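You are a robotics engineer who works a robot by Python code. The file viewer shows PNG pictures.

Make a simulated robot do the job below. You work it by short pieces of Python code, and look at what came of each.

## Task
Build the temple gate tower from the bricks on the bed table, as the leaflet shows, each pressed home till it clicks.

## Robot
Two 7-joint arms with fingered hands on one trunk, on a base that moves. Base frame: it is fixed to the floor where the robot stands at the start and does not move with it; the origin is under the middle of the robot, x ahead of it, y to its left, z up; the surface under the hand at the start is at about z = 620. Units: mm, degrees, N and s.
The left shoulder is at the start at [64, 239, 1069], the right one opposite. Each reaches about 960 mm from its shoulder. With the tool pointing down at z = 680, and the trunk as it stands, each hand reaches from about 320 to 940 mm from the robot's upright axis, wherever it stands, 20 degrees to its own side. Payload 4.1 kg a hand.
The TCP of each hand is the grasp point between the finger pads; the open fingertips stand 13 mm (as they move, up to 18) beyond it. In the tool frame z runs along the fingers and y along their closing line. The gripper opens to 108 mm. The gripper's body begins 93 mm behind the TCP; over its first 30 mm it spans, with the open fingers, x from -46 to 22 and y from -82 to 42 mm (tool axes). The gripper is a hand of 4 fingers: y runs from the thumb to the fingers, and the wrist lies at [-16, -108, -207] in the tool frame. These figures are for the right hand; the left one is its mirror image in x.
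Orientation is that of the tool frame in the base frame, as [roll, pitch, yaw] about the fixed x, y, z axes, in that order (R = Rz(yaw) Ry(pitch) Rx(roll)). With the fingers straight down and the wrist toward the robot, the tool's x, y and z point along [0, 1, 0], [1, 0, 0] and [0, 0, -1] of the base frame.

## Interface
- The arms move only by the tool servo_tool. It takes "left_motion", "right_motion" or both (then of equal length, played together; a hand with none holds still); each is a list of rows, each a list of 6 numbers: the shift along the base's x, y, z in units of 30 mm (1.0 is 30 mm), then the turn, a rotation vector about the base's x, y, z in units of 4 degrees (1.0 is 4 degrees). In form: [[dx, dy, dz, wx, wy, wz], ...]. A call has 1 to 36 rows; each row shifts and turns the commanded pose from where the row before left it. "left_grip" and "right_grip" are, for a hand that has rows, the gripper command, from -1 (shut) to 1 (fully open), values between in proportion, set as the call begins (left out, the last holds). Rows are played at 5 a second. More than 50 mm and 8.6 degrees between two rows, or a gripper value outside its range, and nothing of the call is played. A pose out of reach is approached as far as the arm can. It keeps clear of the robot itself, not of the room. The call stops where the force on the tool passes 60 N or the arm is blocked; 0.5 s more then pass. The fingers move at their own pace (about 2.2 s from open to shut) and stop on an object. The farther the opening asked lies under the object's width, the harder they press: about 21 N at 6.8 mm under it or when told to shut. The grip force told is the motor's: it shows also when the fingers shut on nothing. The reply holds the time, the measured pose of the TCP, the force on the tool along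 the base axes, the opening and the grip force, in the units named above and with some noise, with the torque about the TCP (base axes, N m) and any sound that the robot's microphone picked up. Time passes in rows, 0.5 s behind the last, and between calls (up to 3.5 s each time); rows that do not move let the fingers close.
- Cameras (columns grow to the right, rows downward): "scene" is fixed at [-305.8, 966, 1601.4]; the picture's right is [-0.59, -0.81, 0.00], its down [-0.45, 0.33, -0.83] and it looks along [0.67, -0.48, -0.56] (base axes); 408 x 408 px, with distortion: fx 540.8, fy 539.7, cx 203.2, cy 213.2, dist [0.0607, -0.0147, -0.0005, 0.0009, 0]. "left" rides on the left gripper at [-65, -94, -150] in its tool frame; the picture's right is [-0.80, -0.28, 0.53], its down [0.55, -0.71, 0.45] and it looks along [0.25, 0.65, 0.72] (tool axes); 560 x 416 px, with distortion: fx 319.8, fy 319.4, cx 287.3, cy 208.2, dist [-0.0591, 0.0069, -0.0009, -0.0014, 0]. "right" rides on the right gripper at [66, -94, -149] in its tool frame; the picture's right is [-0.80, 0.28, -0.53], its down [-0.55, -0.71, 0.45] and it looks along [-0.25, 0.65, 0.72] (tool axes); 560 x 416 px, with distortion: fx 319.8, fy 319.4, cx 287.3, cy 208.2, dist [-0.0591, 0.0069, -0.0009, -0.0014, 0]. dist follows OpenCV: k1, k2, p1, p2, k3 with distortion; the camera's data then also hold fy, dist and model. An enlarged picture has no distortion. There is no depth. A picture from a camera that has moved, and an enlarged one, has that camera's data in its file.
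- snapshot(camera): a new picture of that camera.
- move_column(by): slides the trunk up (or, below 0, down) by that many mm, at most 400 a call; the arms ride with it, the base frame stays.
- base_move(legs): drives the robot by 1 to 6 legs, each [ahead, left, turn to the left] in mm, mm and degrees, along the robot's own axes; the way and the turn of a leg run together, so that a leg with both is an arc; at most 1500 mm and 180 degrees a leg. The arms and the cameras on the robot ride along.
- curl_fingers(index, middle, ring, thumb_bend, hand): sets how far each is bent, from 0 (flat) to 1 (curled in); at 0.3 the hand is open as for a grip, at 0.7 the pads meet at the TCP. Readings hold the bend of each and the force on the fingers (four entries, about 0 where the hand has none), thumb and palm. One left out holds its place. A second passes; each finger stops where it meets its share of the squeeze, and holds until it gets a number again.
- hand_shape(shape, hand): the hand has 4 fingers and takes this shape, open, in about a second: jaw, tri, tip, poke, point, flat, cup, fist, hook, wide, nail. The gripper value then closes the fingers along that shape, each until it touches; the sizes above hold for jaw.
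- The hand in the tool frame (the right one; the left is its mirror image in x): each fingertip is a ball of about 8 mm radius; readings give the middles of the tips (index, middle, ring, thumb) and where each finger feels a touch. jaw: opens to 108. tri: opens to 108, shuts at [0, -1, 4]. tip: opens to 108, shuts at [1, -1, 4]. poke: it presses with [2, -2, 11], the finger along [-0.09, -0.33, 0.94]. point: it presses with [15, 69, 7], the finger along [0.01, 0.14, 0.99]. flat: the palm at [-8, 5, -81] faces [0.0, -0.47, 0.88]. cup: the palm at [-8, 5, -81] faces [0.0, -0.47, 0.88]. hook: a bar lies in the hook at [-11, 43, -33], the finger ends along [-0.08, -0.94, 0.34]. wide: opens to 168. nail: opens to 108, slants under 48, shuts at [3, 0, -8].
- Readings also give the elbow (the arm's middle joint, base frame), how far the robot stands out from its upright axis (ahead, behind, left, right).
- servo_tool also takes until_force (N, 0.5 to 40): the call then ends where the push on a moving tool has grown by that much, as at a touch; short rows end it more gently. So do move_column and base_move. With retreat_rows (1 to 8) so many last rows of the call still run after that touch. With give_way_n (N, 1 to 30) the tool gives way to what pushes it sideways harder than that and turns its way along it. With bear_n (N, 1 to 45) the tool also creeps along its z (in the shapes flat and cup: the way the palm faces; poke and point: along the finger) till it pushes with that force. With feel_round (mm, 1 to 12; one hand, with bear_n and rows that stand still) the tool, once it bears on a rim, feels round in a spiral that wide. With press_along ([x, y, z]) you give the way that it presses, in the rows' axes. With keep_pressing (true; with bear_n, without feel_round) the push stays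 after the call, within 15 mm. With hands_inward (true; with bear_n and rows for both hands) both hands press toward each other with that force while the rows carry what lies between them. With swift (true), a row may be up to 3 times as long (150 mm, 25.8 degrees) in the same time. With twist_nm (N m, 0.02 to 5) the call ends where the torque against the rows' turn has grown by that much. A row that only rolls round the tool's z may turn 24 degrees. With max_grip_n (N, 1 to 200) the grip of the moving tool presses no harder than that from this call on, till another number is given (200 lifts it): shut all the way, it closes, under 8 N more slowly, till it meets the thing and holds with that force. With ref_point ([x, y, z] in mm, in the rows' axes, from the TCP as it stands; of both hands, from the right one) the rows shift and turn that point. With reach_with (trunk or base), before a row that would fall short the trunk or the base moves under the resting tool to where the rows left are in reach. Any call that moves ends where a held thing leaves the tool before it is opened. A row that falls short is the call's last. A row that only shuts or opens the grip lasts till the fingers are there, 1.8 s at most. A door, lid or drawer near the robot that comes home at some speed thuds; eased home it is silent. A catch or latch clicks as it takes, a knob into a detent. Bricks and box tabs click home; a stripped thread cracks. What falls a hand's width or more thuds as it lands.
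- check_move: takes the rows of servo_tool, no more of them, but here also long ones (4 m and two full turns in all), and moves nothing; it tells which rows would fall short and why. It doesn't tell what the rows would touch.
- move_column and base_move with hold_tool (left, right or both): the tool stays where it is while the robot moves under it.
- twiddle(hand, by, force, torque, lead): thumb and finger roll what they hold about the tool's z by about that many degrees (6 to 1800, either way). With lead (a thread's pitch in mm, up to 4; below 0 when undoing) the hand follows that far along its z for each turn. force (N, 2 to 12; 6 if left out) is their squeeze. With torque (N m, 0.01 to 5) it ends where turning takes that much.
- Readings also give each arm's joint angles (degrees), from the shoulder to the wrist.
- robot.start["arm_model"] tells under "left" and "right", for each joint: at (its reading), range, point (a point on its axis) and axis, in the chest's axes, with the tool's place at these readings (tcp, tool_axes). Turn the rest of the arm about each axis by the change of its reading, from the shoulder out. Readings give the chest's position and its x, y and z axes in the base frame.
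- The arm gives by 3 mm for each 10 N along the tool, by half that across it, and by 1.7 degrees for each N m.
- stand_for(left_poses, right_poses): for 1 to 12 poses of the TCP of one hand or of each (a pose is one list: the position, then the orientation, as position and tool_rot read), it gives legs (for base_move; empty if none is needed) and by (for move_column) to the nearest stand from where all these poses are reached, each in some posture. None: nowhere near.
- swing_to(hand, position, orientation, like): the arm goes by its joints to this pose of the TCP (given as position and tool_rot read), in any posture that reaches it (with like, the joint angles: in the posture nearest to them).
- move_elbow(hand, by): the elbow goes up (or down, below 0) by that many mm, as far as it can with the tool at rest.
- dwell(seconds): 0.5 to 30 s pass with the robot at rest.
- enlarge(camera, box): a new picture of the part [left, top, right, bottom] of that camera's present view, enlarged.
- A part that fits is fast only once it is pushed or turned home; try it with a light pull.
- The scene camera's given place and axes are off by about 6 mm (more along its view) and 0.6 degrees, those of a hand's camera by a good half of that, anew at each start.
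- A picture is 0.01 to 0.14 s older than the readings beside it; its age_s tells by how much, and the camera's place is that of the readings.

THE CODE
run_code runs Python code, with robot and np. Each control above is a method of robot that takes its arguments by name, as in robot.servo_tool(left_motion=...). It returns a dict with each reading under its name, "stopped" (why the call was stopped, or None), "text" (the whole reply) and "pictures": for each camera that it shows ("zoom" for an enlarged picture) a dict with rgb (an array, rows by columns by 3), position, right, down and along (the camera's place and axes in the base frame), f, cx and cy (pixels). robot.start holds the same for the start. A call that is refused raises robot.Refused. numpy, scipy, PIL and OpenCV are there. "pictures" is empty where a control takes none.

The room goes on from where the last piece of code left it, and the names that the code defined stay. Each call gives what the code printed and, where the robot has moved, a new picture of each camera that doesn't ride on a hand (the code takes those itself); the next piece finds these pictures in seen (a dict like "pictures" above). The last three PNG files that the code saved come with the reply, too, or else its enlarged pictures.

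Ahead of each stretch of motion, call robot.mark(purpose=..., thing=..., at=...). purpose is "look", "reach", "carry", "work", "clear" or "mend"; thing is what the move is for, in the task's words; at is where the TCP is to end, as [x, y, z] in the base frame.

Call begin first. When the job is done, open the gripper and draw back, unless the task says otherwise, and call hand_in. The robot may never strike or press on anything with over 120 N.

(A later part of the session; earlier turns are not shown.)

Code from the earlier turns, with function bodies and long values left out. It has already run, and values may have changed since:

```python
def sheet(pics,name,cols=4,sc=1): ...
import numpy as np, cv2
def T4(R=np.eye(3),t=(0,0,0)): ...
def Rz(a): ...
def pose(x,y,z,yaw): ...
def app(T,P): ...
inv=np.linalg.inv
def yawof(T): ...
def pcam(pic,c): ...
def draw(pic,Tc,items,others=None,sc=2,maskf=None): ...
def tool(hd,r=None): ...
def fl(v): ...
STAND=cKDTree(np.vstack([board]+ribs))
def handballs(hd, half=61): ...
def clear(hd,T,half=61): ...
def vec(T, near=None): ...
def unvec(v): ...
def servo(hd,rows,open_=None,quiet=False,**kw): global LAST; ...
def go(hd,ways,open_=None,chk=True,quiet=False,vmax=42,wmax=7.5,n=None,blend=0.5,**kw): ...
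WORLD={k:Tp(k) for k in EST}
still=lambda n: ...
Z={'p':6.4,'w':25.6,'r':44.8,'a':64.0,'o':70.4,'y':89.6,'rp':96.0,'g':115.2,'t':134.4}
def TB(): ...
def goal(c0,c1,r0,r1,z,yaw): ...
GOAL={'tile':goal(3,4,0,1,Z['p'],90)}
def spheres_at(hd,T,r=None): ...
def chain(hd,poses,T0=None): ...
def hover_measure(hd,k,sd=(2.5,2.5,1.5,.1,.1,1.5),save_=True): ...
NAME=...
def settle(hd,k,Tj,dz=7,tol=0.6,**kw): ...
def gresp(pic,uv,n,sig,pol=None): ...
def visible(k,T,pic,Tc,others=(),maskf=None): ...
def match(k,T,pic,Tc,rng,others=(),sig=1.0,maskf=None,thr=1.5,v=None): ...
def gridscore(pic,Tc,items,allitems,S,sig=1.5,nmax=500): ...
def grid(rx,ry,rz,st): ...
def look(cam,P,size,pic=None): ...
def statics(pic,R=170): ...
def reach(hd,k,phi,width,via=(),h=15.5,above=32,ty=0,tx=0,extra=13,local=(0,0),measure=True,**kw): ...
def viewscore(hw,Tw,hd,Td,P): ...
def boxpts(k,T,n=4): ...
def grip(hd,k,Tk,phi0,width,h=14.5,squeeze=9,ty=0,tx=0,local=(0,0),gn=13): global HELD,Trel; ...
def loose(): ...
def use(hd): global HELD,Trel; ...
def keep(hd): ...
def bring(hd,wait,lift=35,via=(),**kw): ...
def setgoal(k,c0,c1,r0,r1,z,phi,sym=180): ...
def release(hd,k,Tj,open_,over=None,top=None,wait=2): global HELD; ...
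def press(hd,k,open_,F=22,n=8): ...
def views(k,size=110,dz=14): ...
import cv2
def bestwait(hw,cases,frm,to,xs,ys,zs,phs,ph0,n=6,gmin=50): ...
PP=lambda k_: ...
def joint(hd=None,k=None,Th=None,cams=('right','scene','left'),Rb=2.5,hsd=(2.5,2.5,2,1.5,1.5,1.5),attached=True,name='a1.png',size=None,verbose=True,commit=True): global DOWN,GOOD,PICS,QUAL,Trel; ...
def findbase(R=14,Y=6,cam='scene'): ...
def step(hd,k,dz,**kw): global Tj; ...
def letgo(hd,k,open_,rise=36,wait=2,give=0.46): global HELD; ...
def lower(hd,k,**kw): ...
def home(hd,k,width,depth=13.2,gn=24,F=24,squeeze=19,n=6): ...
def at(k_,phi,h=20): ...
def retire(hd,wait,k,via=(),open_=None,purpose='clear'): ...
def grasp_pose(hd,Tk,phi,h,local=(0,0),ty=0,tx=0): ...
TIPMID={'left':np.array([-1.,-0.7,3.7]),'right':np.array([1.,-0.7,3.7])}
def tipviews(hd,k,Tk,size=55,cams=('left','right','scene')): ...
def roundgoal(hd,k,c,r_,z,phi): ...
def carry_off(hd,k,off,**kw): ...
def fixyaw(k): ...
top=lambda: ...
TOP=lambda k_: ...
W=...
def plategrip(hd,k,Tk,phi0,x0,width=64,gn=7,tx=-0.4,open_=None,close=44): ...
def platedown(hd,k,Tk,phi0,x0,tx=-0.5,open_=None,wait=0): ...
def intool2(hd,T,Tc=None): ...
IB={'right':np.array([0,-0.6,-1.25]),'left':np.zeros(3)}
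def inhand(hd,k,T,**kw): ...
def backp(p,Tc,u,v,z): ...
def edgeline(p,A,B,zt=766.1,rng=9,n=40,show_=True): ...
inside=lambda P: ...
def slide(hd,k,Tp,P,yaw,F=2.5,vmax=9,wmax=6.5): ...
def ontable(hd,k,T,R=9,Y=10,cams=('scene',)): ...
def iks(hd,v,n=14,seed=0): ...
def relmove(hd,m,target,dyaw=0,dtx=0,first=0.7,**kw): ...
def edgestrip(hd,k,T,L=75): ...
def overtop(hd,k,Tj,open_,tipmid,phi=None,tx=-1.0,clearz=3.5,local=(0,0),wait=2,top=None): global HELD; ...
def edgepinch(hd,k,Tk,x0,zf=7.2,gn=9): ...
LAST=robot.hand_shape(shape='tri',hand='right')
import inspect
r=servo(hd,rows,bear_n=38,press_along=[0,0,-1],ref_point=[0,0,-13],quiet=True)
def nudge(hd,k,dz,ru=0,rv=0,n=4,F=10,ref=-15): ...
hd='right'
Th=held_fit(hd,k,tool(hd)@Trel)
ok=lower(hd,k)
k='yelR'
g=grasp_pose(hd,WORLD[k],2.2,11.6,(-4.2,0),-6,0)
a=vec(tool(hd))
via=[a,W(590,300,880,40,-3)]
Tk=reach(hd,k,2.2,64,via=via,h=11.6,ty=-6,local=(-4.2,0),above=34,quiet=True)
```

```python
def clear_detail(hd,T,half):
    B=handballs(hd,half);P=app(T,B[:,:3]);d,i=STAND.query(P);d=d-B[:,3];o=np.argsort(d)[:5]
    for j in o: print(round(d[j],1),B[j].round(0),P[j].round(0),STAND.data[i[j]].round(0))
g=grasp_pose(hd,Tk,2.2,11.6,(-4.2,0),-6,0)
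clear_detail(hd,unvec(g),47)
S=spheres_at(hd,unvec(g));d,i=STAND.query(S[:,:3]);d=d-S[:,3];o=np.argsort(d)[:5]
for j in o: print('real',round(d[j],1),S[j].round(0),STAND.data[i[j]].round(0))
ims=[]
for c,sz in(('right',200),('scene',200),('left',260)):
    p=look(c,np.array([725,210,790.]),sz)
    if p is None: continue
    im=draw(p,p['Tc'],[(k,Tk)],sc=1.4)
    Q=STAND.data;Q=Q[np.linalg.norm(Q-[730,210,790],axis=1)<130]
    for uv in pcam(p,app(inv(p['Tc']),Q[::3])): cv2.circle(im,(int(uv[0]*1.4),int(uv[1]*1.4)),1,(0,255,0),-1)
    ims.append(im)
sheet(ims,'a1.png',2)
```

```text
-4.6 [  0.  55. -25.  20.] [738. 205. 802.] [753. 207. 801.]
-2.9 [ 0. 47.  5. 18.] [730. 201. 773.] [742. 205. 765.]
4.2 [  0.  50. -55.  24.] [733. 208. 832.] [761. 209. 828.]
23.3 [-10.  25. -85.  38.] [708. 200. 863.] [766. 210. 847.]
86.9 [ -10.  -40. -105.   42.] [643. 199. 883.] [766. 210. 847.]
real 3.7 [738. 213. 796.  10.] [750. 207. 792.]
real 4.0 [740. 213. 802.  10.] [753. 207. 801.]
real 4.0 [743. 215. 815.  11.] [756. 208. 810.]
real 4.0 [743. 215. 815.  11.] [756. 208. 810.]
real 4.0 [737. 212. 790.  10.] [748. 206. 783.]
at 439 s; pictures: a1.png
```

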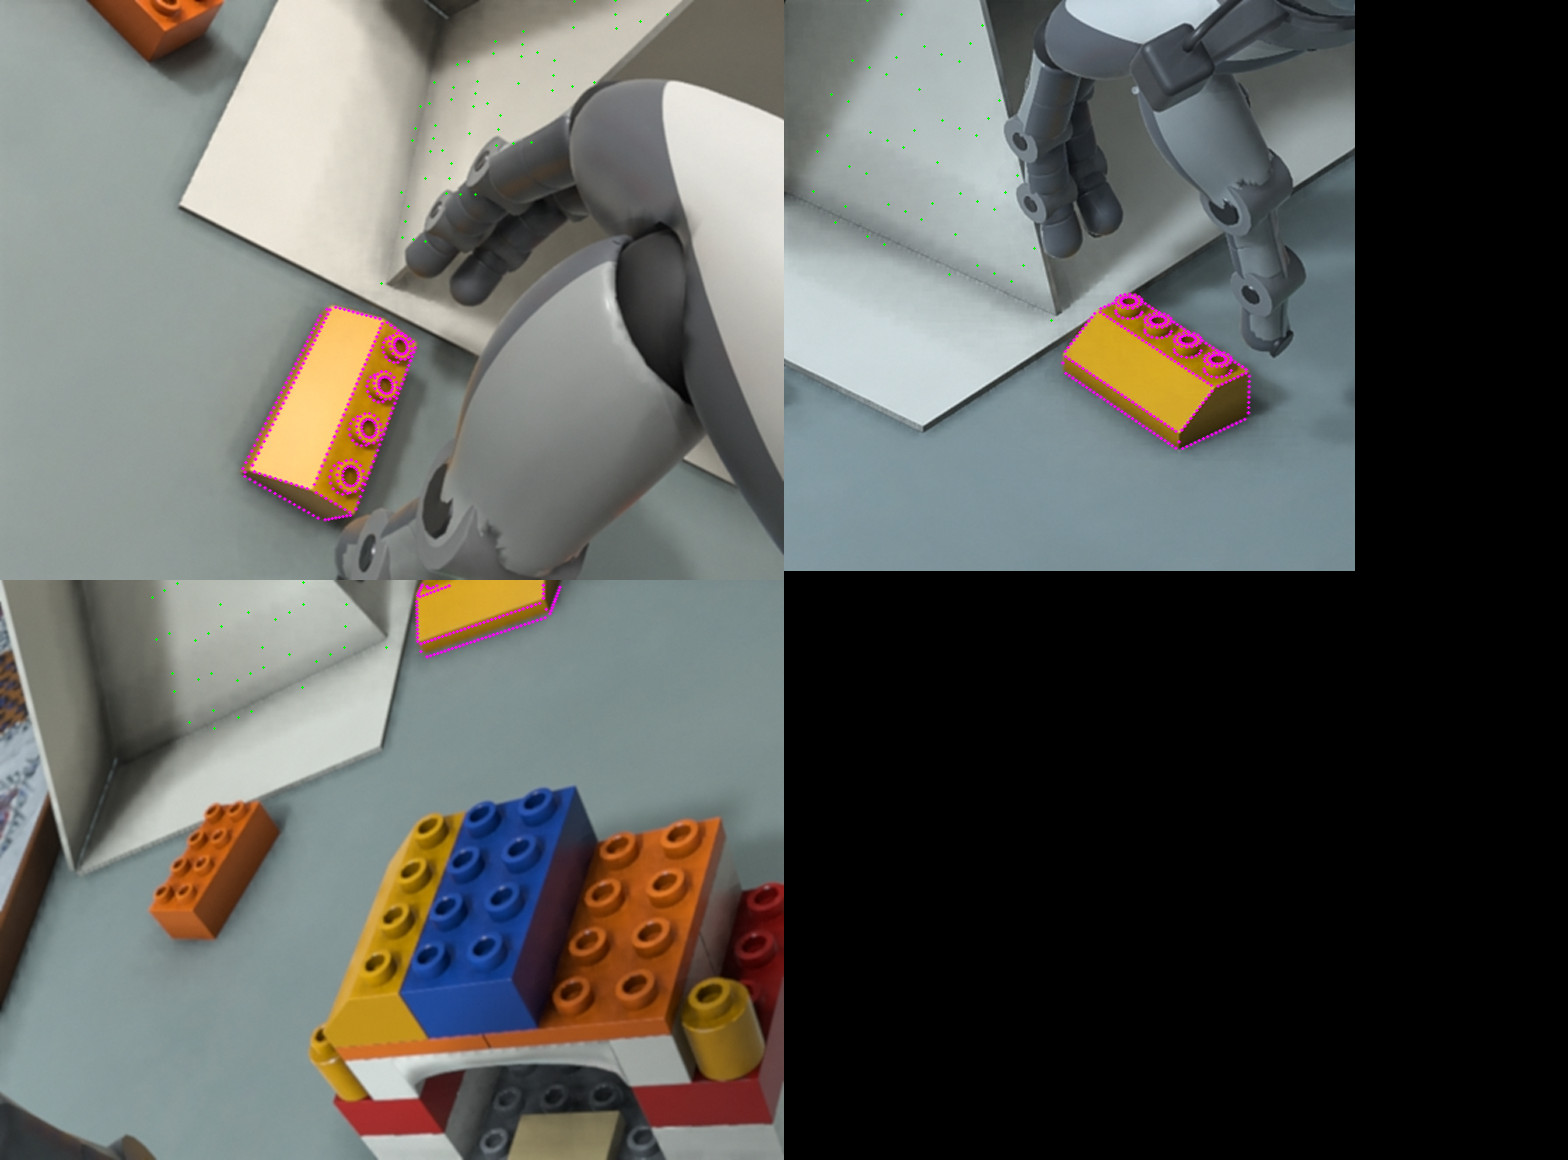

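```python
pr=look('right',np.array([725,210,770.]),70);ps=look('scene',np.array([728,215,770.]),70)
ims=[]
for p in (pr,ps):
    im=draw(p,p['Tc'],[(k,Tk if p is pr else pose(681.8,205.7,766.1,92.2))],sc=1.4)
    z0=Tk[2,3] if p is pr else 766.1
    for x,col in((725,(255,0,0)),(730,(0,255,0)),(735,(0,0,255)),(745,(255,255,0))):
        for uv in pcam(p,app(inv(p['Tc']),[[x,y,z0+2] for y in range(180,240,5)])): cv2.circle(im,(int(uv[0]*1.4),int(uv[1]*1.4)),2,col,-1)
    ims.append(im)
sheet(ims,'a1.png',2);print(Tk[:3,3])
```

```text
[683.76 204.19 764.62]
at 439 s; pictures: a1.png
```

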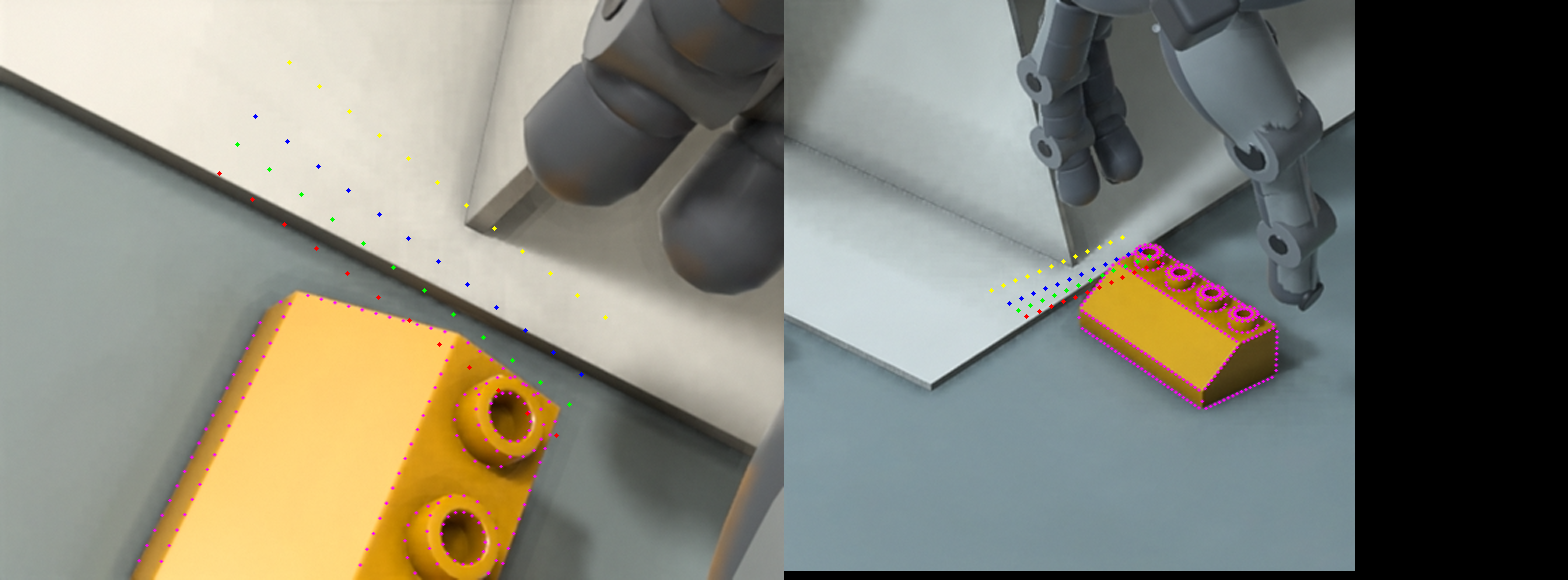

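```python
g=grasp_pose(hd,Tk,yawof(Tk)-90,11.9,(-4.6,0.8),-4,0)
go(hd,[g],open_=72,chk=False,vmax=8,quiet=True,until_force=3)
print(LAST['right_position'],g.round(1),LAST['stopped'],LAST['right_ft_force'],LAST['right_touch'],LAST['right_finger_gap'])
Tn,m,e=inhand(hd,k,Tk)
M=intool2(hd,Tn);M[:3,3]+=IB[hd];print(app(inv(M),np.array(LAST['right_fingertips'])).round(1))
```

```text
[682.1, 199.8, 779.5] [682.3 199.4 777.9   2.3  -4.    0. ] stopped in row 8 (right hand): the force on the tool changed by as much as was asked; the commanded pose now lies on the row's line, as far along as the tool got [0.3, -0.6, 1.2] [[14.3, 46.9, 12.2], None, None, None] 70.9
 piece in hand [ 6.05  0.95 16.76] [-1.03  4.36 -0.58] (0.86, 340)
[[  4.4 -43.6  12.1]
 [-14.8 -41.8  13.4]
 [-27.4   7.1  78.7]
 [ -9.2  44.6  16.4]]
at 441 s; pictures: scene, a1.png
```

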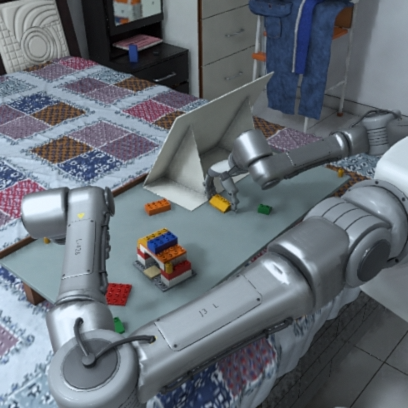

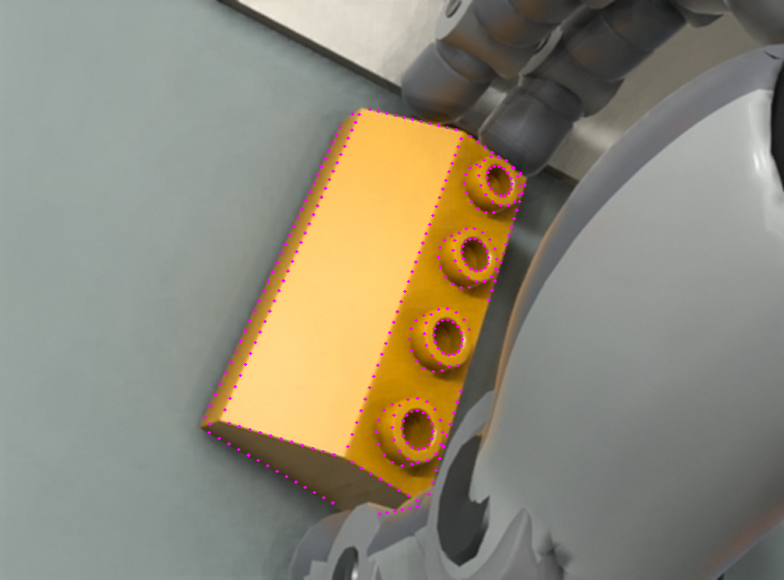

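```python
xt=tool(hd)[:3,0].copy();xt[2]=0
r=servo(hd,[fl(np.r_[xt*0.7/30,0,0,0]),fl(np.r_[(xt*0.6-[0,0,0.6])/30,0,0,0])],open_=67.5,quiet=True);print(r['right_touch'],r['right_ft_force'],r['right_finger_gap'])
r=servo(hd,still(3),open_=55,max_grip_n=13)
Th,m,e=inhand(hd,k,Tn)
M=intool2(hd,Th);M[:3,3]+=IB[hd];print(app(inv(M),np.array([t for t in LAST['right_touch'] if t is not None])).round(1))
Trel=inv(tool(hd))@Th;HELD=k;keep(hd)
```

```text
Traceback (most recent call last):
  File "code203", line 2, in <module>
    r=servo(hd,[fl(np.r_[xt*0.7/30,0,0,0]),fl(np.r_[(xt*0.6-[0,0,0.6])/30,0,0,0])],open_=67.5,quiet=True);print(r['right_touch'],r['right_ft_force'],r['right_finger_gap'])
                                                                                                                ~^^^^^^^^^^^^^^^
KeyError: 'right_touch'
at 442 s; pictures: scene
```

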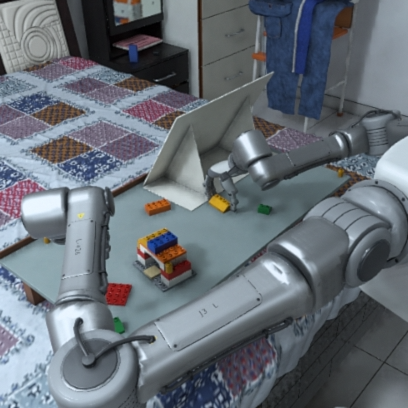

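```python
r=servo(hd,still(3),open_=55,max_grip_n=13)
Th,m,e=inhand(hd,k,Tn)
M=intool2(hd,Th);M[:3,3]+=IB[hd];print(app(inv(M),np.array([t for t in LAST['right_touch'] if t is not None])).round(1))
Trel=inv(tool(hd))@Th;HELD=k;keep(hd)
```

```text
t 443.6 stopped: None | pos [680.9, 201.1, 778.5] rot [180.0, 4.3, 92.2] F [-0.2, 0.8, -0.7] M [0.0, -0.02, 0.0] gap 57.7 grip 10.1
   tips [[9.7, 36.7, 4.6], [-8.5, 36.8, 4.0], [-26.8, -5.9, -69.4], [-4.2, -38.5, 2.9]] ff [6.0, 5.7, 0.1, 0.1, 11.6, 0.0] q [62.2, 28.4, -74.1, 99.3, 29.2, -83.7, 81.2] elbow [439.1, -123.0, 987.2]
   >> left_mean force: [-0.05, 0.14, 0.21]
   >> right_mean force: [0.2, -0.12, -0.18]
   >> right_touch: [[9.4, 31.6, 4.6], [-8.7, 31.8, 3.8], -, [-3.8, -30.9, 2.4]]
   >> right joints allow a turn about the tool's z of: [120.0, -150.0]
 piece in hand [ 6.11  0.47 15.6 ] [-1.    4.46 -1.45] (0.84, 319)
[[  3.4 -31.4  10.2]
 [-14.6 -31.2  12.4]
 [ -8.1  31.4  14.4]]
at 444 s; pictures: scene, a1.png
```

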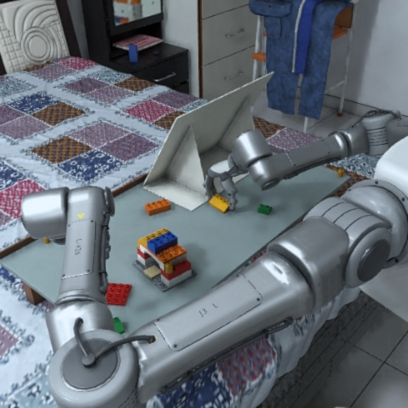

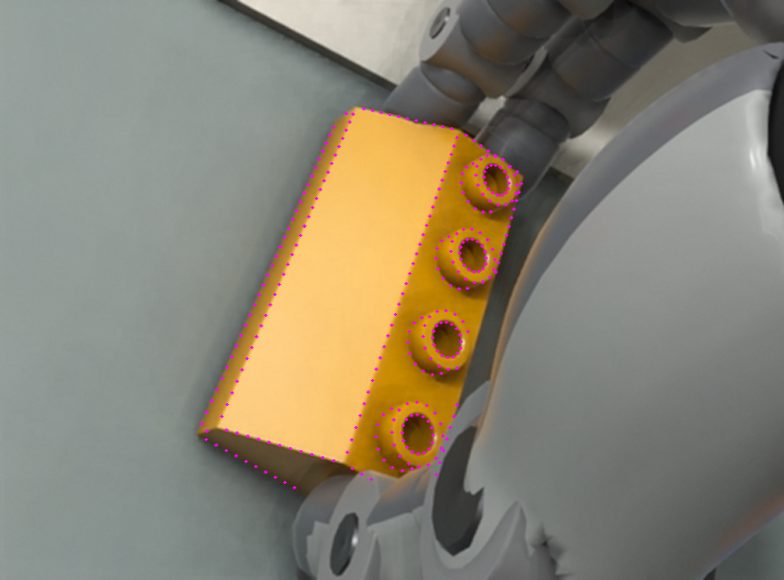

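```python
GOAL[k]=goal(5,6,1,4,Z['o'],180);print(vec(TB()@GOAL[k]@inv(Trel)).round(1))
carry_off(hd,k,(-4.5,0),lift=45,hover=13,top=20,via=[W(600,280,872,32,-4),W(510,410,885,78,-4)],quiet=True);print(LAST['right_position'],LAST['stopped'],LAST['right_elbow'])
Tj=joint(hd,k)
if GOOD: keep(hd)
```

```text
[523.6 472.  850.1  91.4  -4.4   0.8]
gaps: other hand 66 fingers (np.float64(-1.2), 'blue') piece (np.float64(4.5), 'blue') stand 7
Traceback (most recent call last):
  File "code205", line 2, in <module>
    carry_off(hd,k,(-4.5,0),lift=45,hover=13,top=20,via=[W(600,280,872,32,-4),W(510,410,885,78,-4)],quiet=True);print(LAST['right_position'],LAST['stopped'],LAST['right_elbow'])
    ~~~~~~~~~^^^^^^^^^^^^^^^^^^^^^^^^^^^^^^^^^^^^^^^^^^^^^^^^^^^^^^^^^^^^^^^^^^^^^^^^^^^^^^^^^^^^^^^^^^^^^^^^^^
  File "code119", line 5, in carry_off
    try: return carry(hd,k,**kw)
                ~~~~~^^^^^^^^^^^
  File "code74", line 15, in carry
    assert g1>25 and g2[0]>2 and g3[0]>4 and g4>3
           ^^^^^^^^^^^^^^^^^^^^^^^^^^^^^^^^^^^^^^
AssertionError
at 444 s; pictures: scene
```

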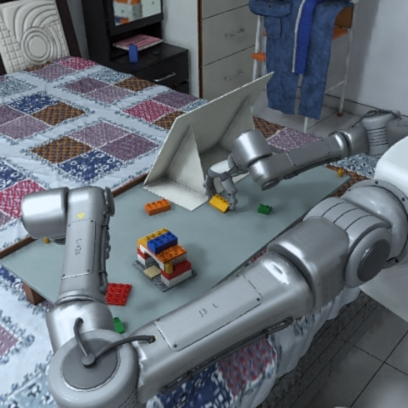

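```python
robot.mark(purpose='reach',thing=NAME[k],at=fl(tool(hd)[:3,3]+[0,4.5,-1]))
X=Th[:3,0].copy();X[2]=0
rows=still(2)+[fl(np.r_[(X*4.5-[0,0,1.0])*f/30,0,0,0]) for f in (0.3,0.4,0.3)]
r=servo(hd,rows,open_=66.5,quiet=True);print(r['stopped'],r.get('right_touch'),r['right_ft_force'],r['right_finger_gap'],r['right_position'])
Th,m,e=inhand(hd,k,Th)
M=intool2(hd,Th);M[:3,3]+=IB[hd];print(app(inv(M),np.array([[9.4,32,4.3],[-8.7,32,4.2],[-4.2,-32,2.8]])).round(1))
```

```text
None [[14.0, 45.2, 9.8], None, None, None] [-0.2, -0.9, 1.3] 67.0 [680.7, 205.6, 778.4]
 piece in hand [ 1.43  0.69 15.1 ] [-1.2   4.47 -1.92] (0.82, 256)
[[  7.7 -31.8   9.6]
 [-10.3 -31.2  11.1]
 [ -3.6  32.6  13.3]]
at 446 s; pictures: scene, a1.png
```

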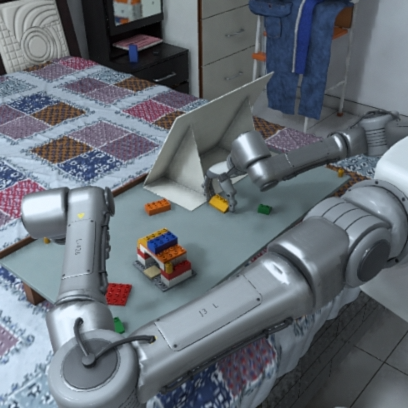

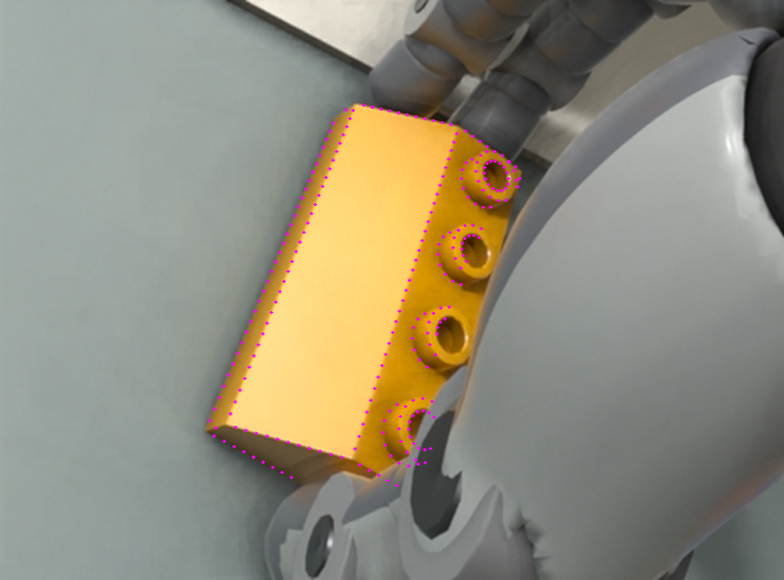

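```python
r=servo(hd,[fl(np.r_[(-X*0.7-[0,0,0.6])/30,0,0,0])]+still(3),open_=55,max_grip_n=11)
Th,m,e=inhand(hd,k,Th)
M=intool2(hd,Th);M[:3,3]+=IB[hd];print(app(inv(M),np.array([t for t in LAST['right_touch'] if t is not None])).round(1))
Trel=inv(tool(hd))@Th;HELD=k;keep(hd)
```

```text
t 447.4 stopped: None | pos [680.8, 206.1, 777.9] rot [180.0, 4.3, 92.2] F [-0.2, 0.7, 0.3] M [-0.01, 0.02, -0.02] gap 58.4 grip 10.7
   tips [[8.4, 35.8, 4.3], [-9.4, 36.8, 4.3], [-27.4, -6.3, -70.4], [-4.1, -37.8, 3.2]] ff [5.6, 5.1, 0.0, 0.0, 10.6, 0.1] q [62.2, 27.8, -74.1, 98.8, 29.1, -83.8, 81.2] elbow [440.3, -117.0, 981.4]
   >> left_mean force: [0.05, -0.38, 0.02]
   >> right_mean force: [-0.21, 0.0, 0.12]
   >> right_touch: [[9.3, 30.6, 4.2], [-8.6, 31.4, 4.2], -, [-4.0, -31.5, 3.1]]
   >> right joints allow a turn about the tool's z of: [120.0, -140.0]
 piece in hand [ 1.75 -0.01 14.19] [-1.09  4.03 -1.89] (0.58, 238)
[[  7.2 -31.    8.9]
 [-10.6 -31.3  10.2]
 [ -3.9  31.4  12. ]]
at 447 s; pictures: scene, a1.png
```

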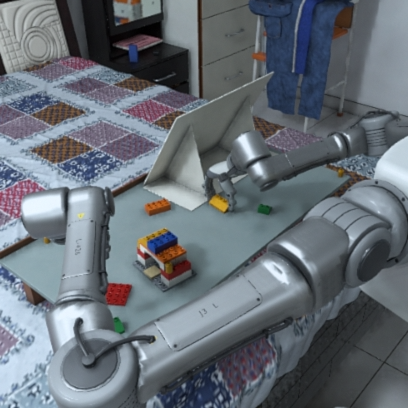

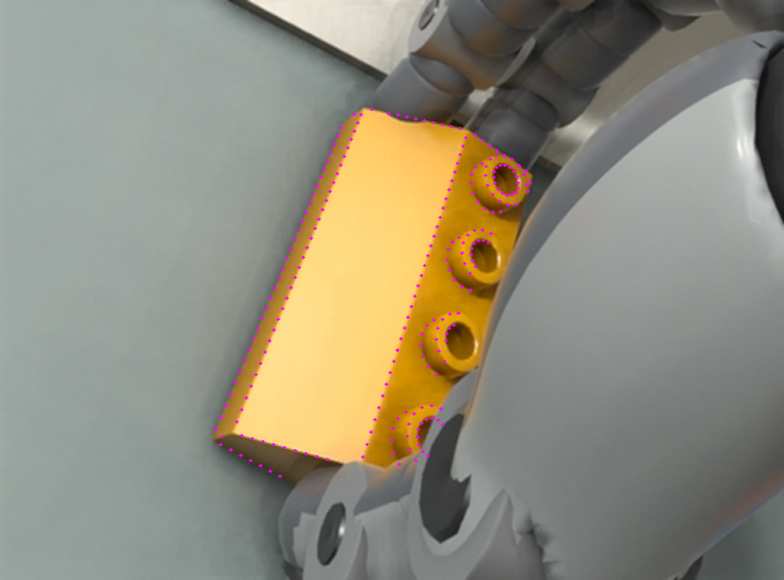

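```python
Trel=Trel@T4(Rz(-1.0)) if False else Trel
print(vec(TB()@GOAL[k]@inv(Trel)).round(1))
carry_off(hd,k,(-5.5,0),lift=45,hover=13,top=20,via=[W(600,280,872,32,-4),W(510,410,885,78,-4)],quiet=True);print(LAST['right_position'],LAST['stopped'],LAST['right_elbow'],LAST['right_touch'])
Tj=joint(hd,k)
if GOOD: keep(hd)
```

```text
[518.4 472.3 848.3  91.   -4.    1. ]
gaps: other hand 67 fingers (np.float64(3.8), 'blue') piece (np.float64(5.5), 'blue') stand 7
[513.7, 470.7, 862.1] None [475.2, 22.7, 1064.9] [[9.5, 30.6, 3.4], [-9.0, 30.9, 4.1], None, [-4.4, -31.1, 2.7]]
 in hand [-1.88 -2.91 -0.62 -0.77  0.07 -0.27] 0.94
 base [-0.04 -0.63  0.02] cams {'right': [0.3, 0.8, 0.6], 'scene': [-0.0, -0.0, 0.2], 'left': [-0.0, -0.5, -0.8]} 
 q {'r.built': (0.84, 1704), 'r.held': (0.92, 466), 's.built': (0.81, 1462), 's.held': (0.72, 317), 'l.built': (0.75, 2124), 'l.held': (0.58, 354)}
ERR yelR [-6.26 -2.85 13.47 -1.05  0.7   0.08] sd [0.18 0.15 0.04 0.09 0.16 0.06]
at 452 s; pictures: scene, a1.png
```

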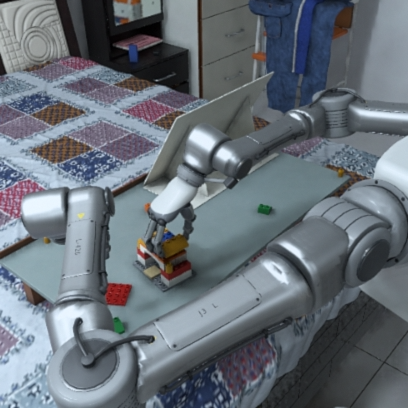

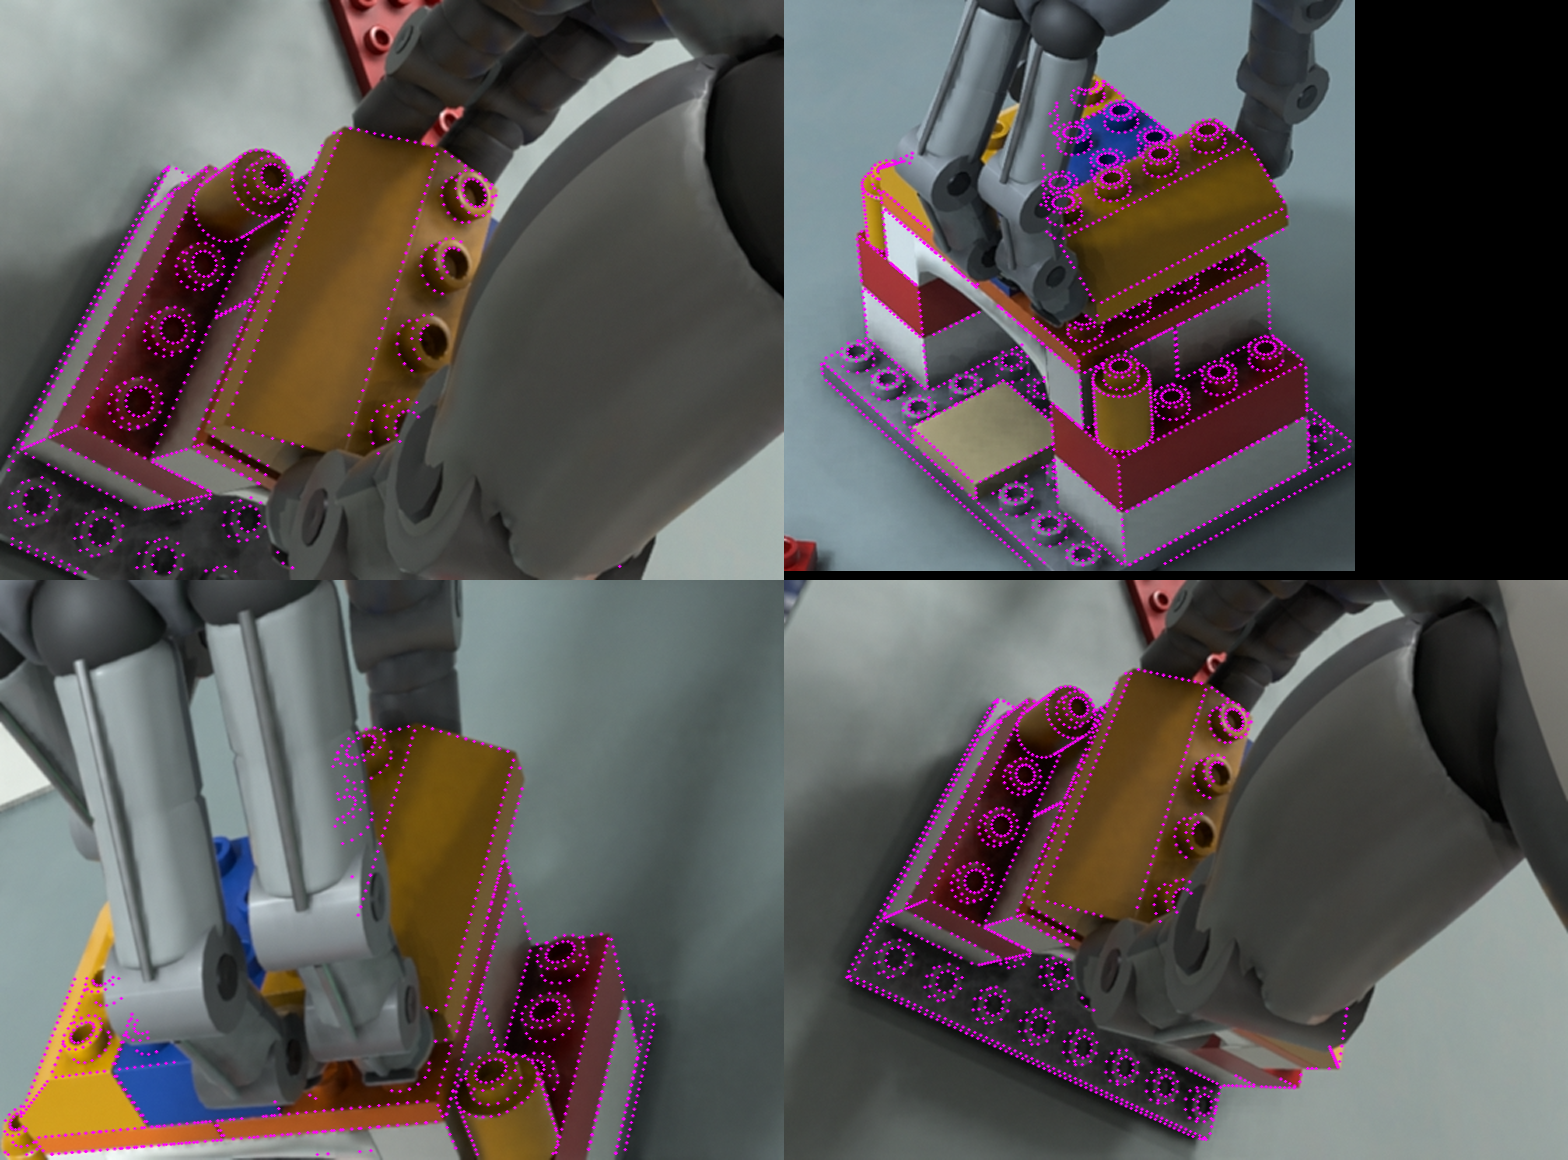

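```python
e=step(hd,k,6.8,vmax=4,off=(-0.9,0),until_force=3)
print(LAST['right_touch'],LAST['right_finger forces'])
```

```text
pos [517.2, 474.6, 854.5] F [0.4, -0.1, 0.4] grip 9.3 None 
 in hand [ 2.55 -0.08  1.15 -0.7  -0.78 -0.1 ] 0.91
 base [0.02 0.02 0.  ] cams {'right': [-0.9, -0.4, 0.1], 'scene': [-0.1, -0.0, 0.1], 'left': [-0.1, -0.2, -0.7]} 
 q {'r.built': (0.84, 1915), 'r.held': (0.9, 466), 's.built': (0.83, 1438), 's.held': (0.71, 311), 'l.built': (0.75, 2065), 'l.held': (0.69, 288)}
ERR yelR [-1.    0.18  6.06 -0.47 -0.78  0.29] sd [0.19 0.16 0.04 0.11 0.17 0.07]
[[9.7, 30.9, 4.5], [-8.6, 31.9, 3.9], None, [-3.8, -32.2, 3.4]] [4.5, 4.9, 0.0, 0.0, 9.3, 0.0]
at 453 s; pictures: scene, a1.png
```

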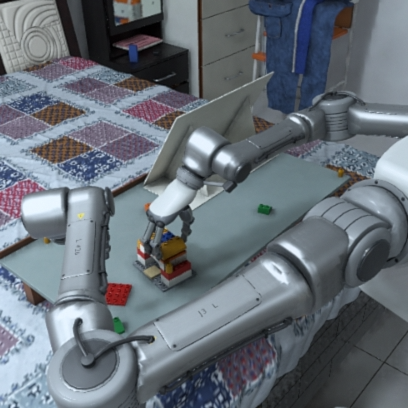

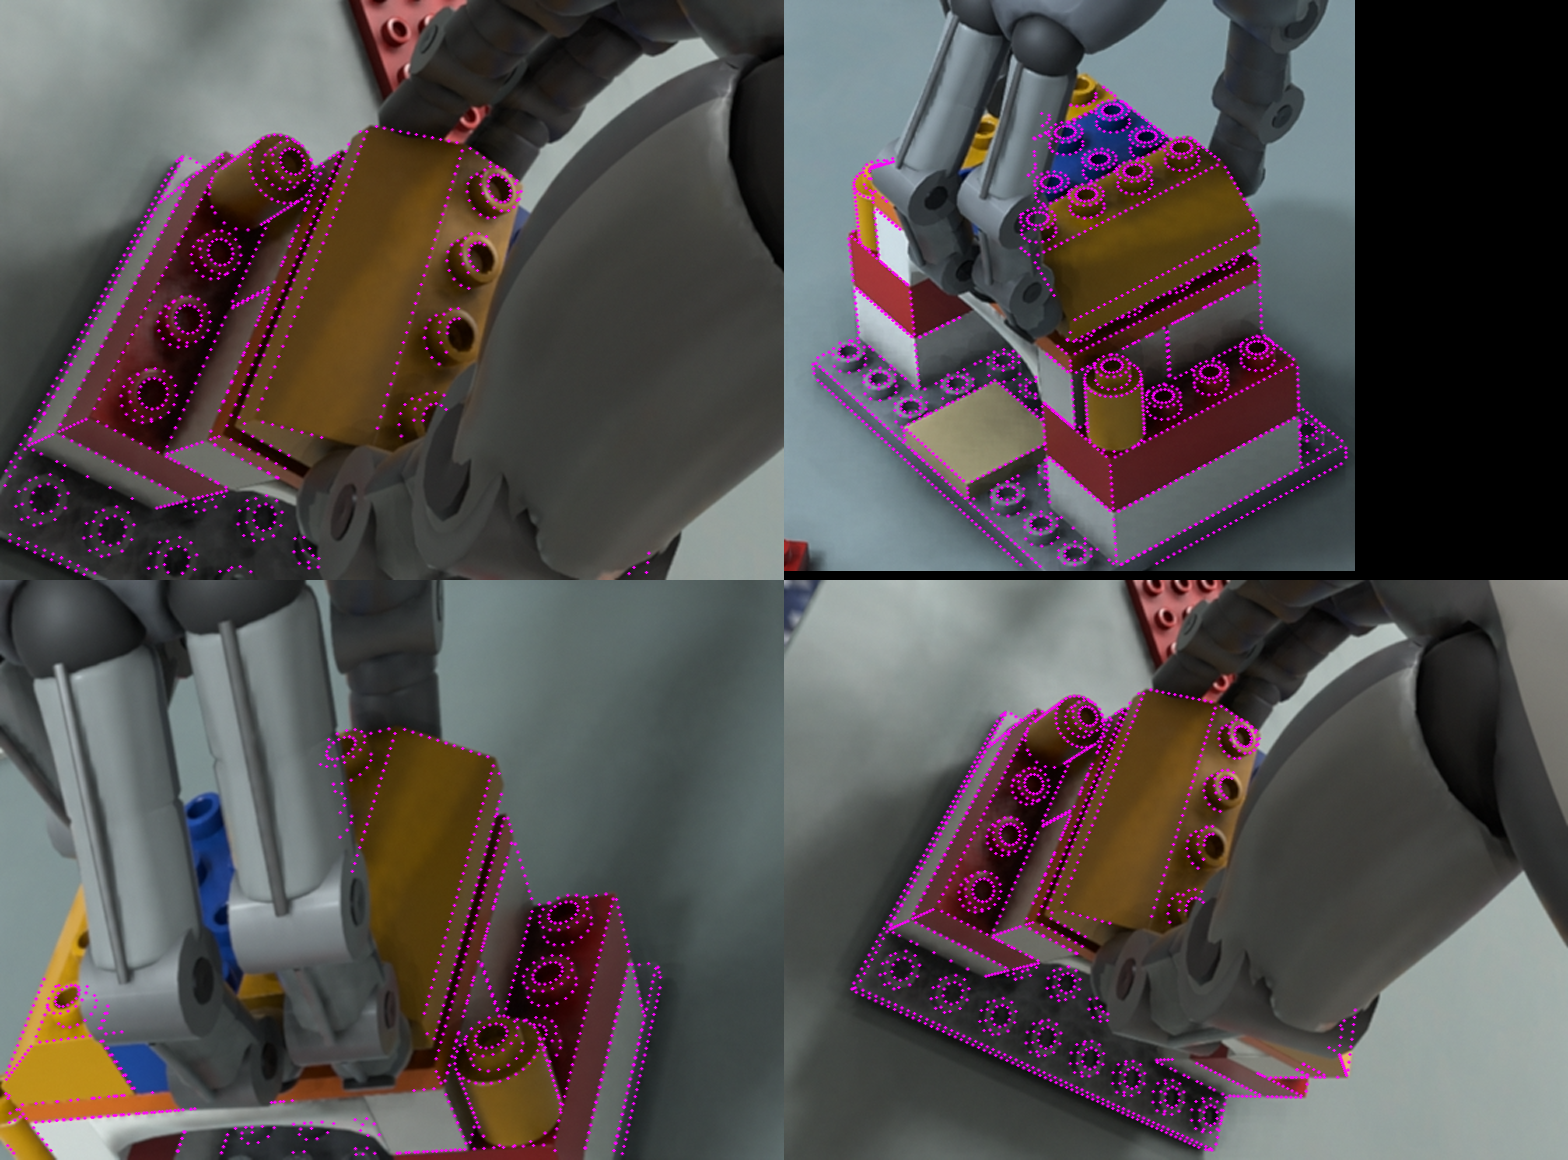

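```python
ok=lower(hd,k)
print(LAST['right_touch'],LAST['right_finger forces'])
if ok: c,Tk=home(hd,k,64,depth=14.2)
```

```text
pos [519.6, 474.2, 851.9] F [-0.8, -0.1, 2.0] grip 8.7 None 
 in hand [-3.4   0.49  0.49 -0.05  0.24  0.16] 0.87
 base [-0.02  0.05 -0.1 ] cams {'right': [1.1, -0.4, 0.1], 'scene': [-0.0, -0.0, 0.1], 'left': [-0.0, -0.3, -0.7]} 
 q {'r.built': (0.83, 1791), 'r.held': (0.89, 472), 's.built': (0.84, 1480), 's.held': (0.75, 316), 'l.built': (0.76, 2114), 'l.held': (0.65, 354)}
ERR yelR [ 0.09  0.14  3.47 -0.09 -0.27  0.2 ] sd [0.19 0.16 0.04 0.09 0.16 0.07]
in the lead-in: True
[[10.0, 31.6, 4.1], [-8.8, 30.7, 4.4], None, [-3.9, -32.3, 3.0]] [4.6, 4.2, 0.0, 0.0, 9.2, 0.1]
press [520.4, 475.0, 847.2] F [0.6, -1.3, 20.0] grip 21.2 gap 55.4 None CLICK
 POOR FIT, not kept
 base [ 0.2  -0.24 -0.29] cams {'right': [0.7, 0.8, 1.2], 'scene': [-0.0, -0.0, 0.2], 'left': [-0.3, 0.6, -0.7]} 
 q {'r.built': (0.82, 1848), 'r.held': (0.83, 370), 's.built': (0.84, 1448), 's.held': (0.69, 284), 'l.built': (0.75, 2093), 'l.held': (0.52, 306)}
ERR yelR [ 0.18  0.18 -0.19  0.3  -0.74  0.29] sd [0.18 0.16 0.04 0.1  0.17 0.07]
at 457 s; pictures: scene, a1.png
```

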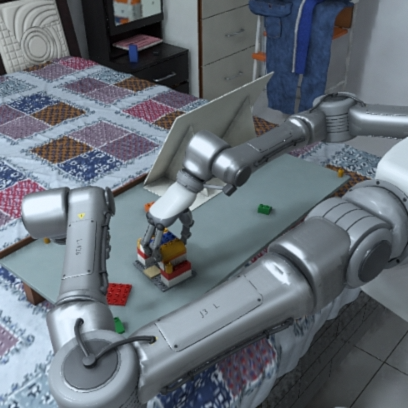

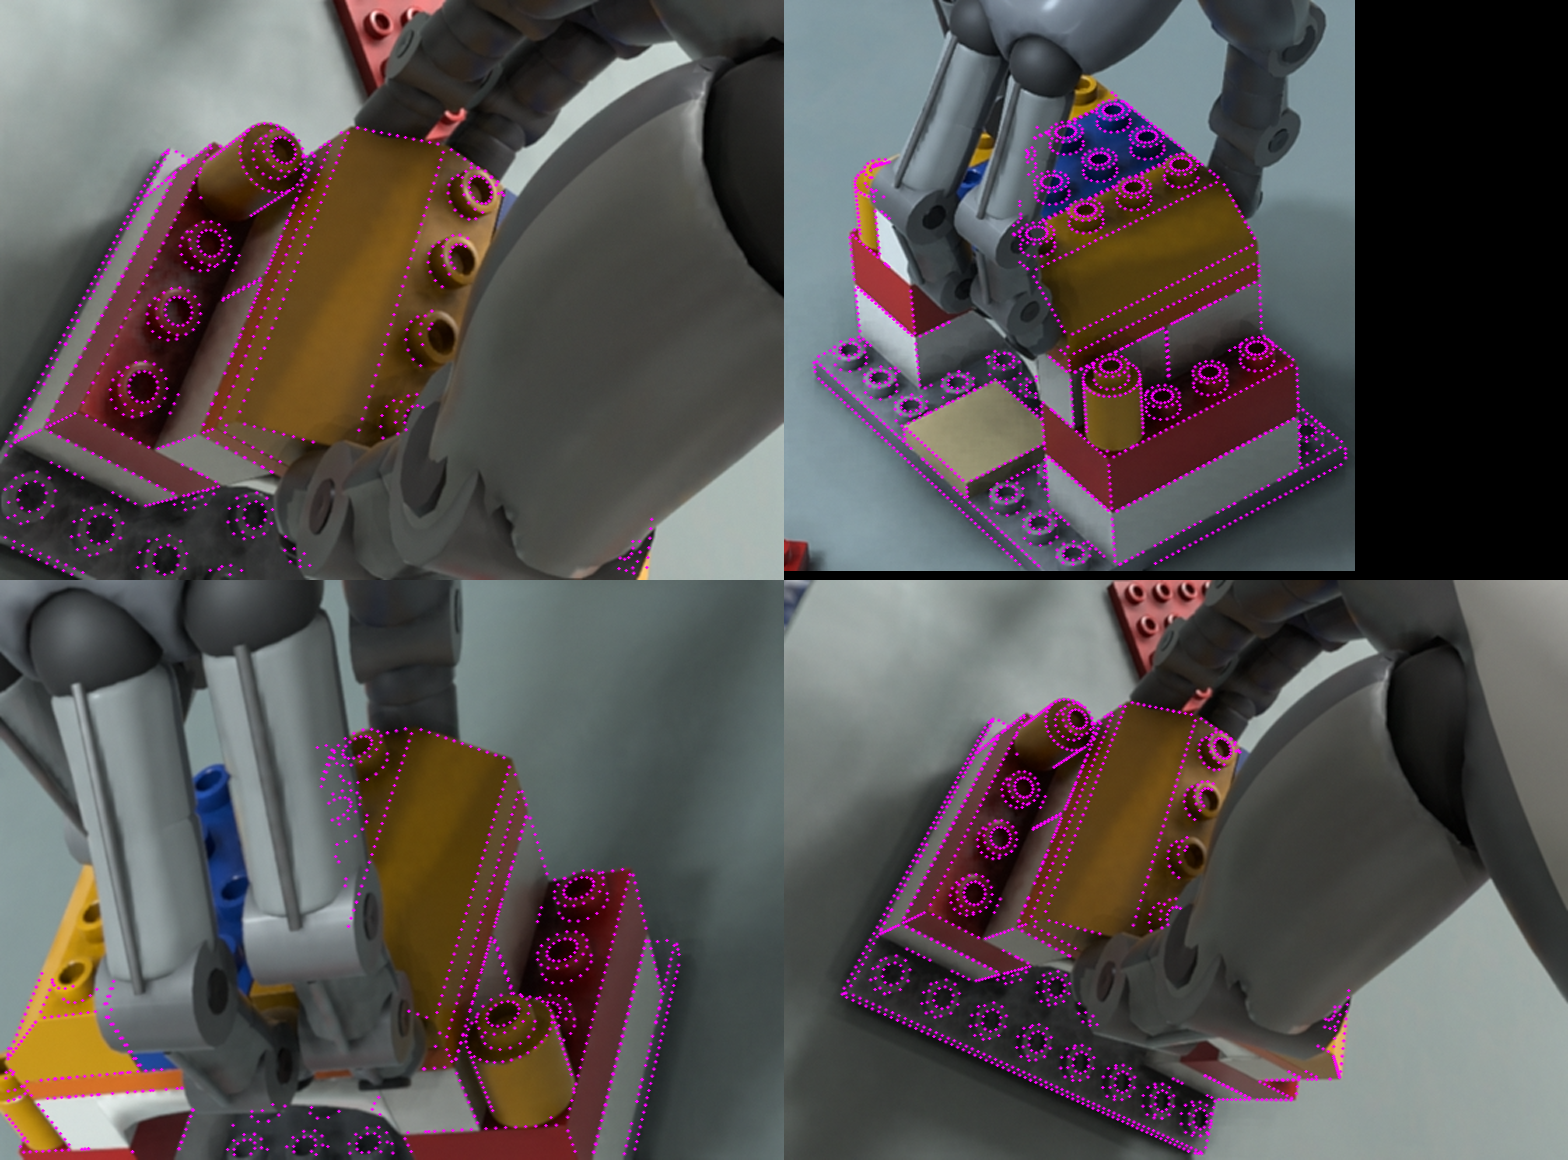

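```python
letgo(hd,k,77,rise=40)
joint()
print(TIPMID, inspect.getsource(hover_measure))
```

```text
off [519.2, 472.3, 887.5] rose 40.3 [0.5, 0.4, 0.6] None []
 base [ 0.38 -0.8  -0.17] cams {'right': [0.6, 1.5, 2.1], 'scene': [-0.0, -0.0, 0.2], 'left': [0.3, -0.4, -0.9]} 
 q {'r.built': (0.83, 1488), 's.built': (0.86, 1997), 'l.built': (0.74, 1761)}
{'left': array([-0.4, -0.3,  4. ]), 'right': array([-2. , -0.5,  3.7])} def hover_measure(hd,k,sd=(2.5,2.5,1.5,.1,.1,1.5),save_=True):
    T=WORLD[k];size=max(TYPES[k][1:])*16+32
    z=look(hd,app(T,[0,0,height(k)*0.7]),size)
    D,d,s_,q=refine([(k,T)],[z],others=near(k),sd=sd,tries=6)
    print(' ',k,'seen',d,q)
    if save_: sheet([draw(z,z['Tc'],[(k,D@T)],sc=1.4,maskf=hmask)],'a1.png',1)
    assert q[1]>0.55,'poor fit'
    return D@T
at 459 s; pictures: scene, a1.png
```

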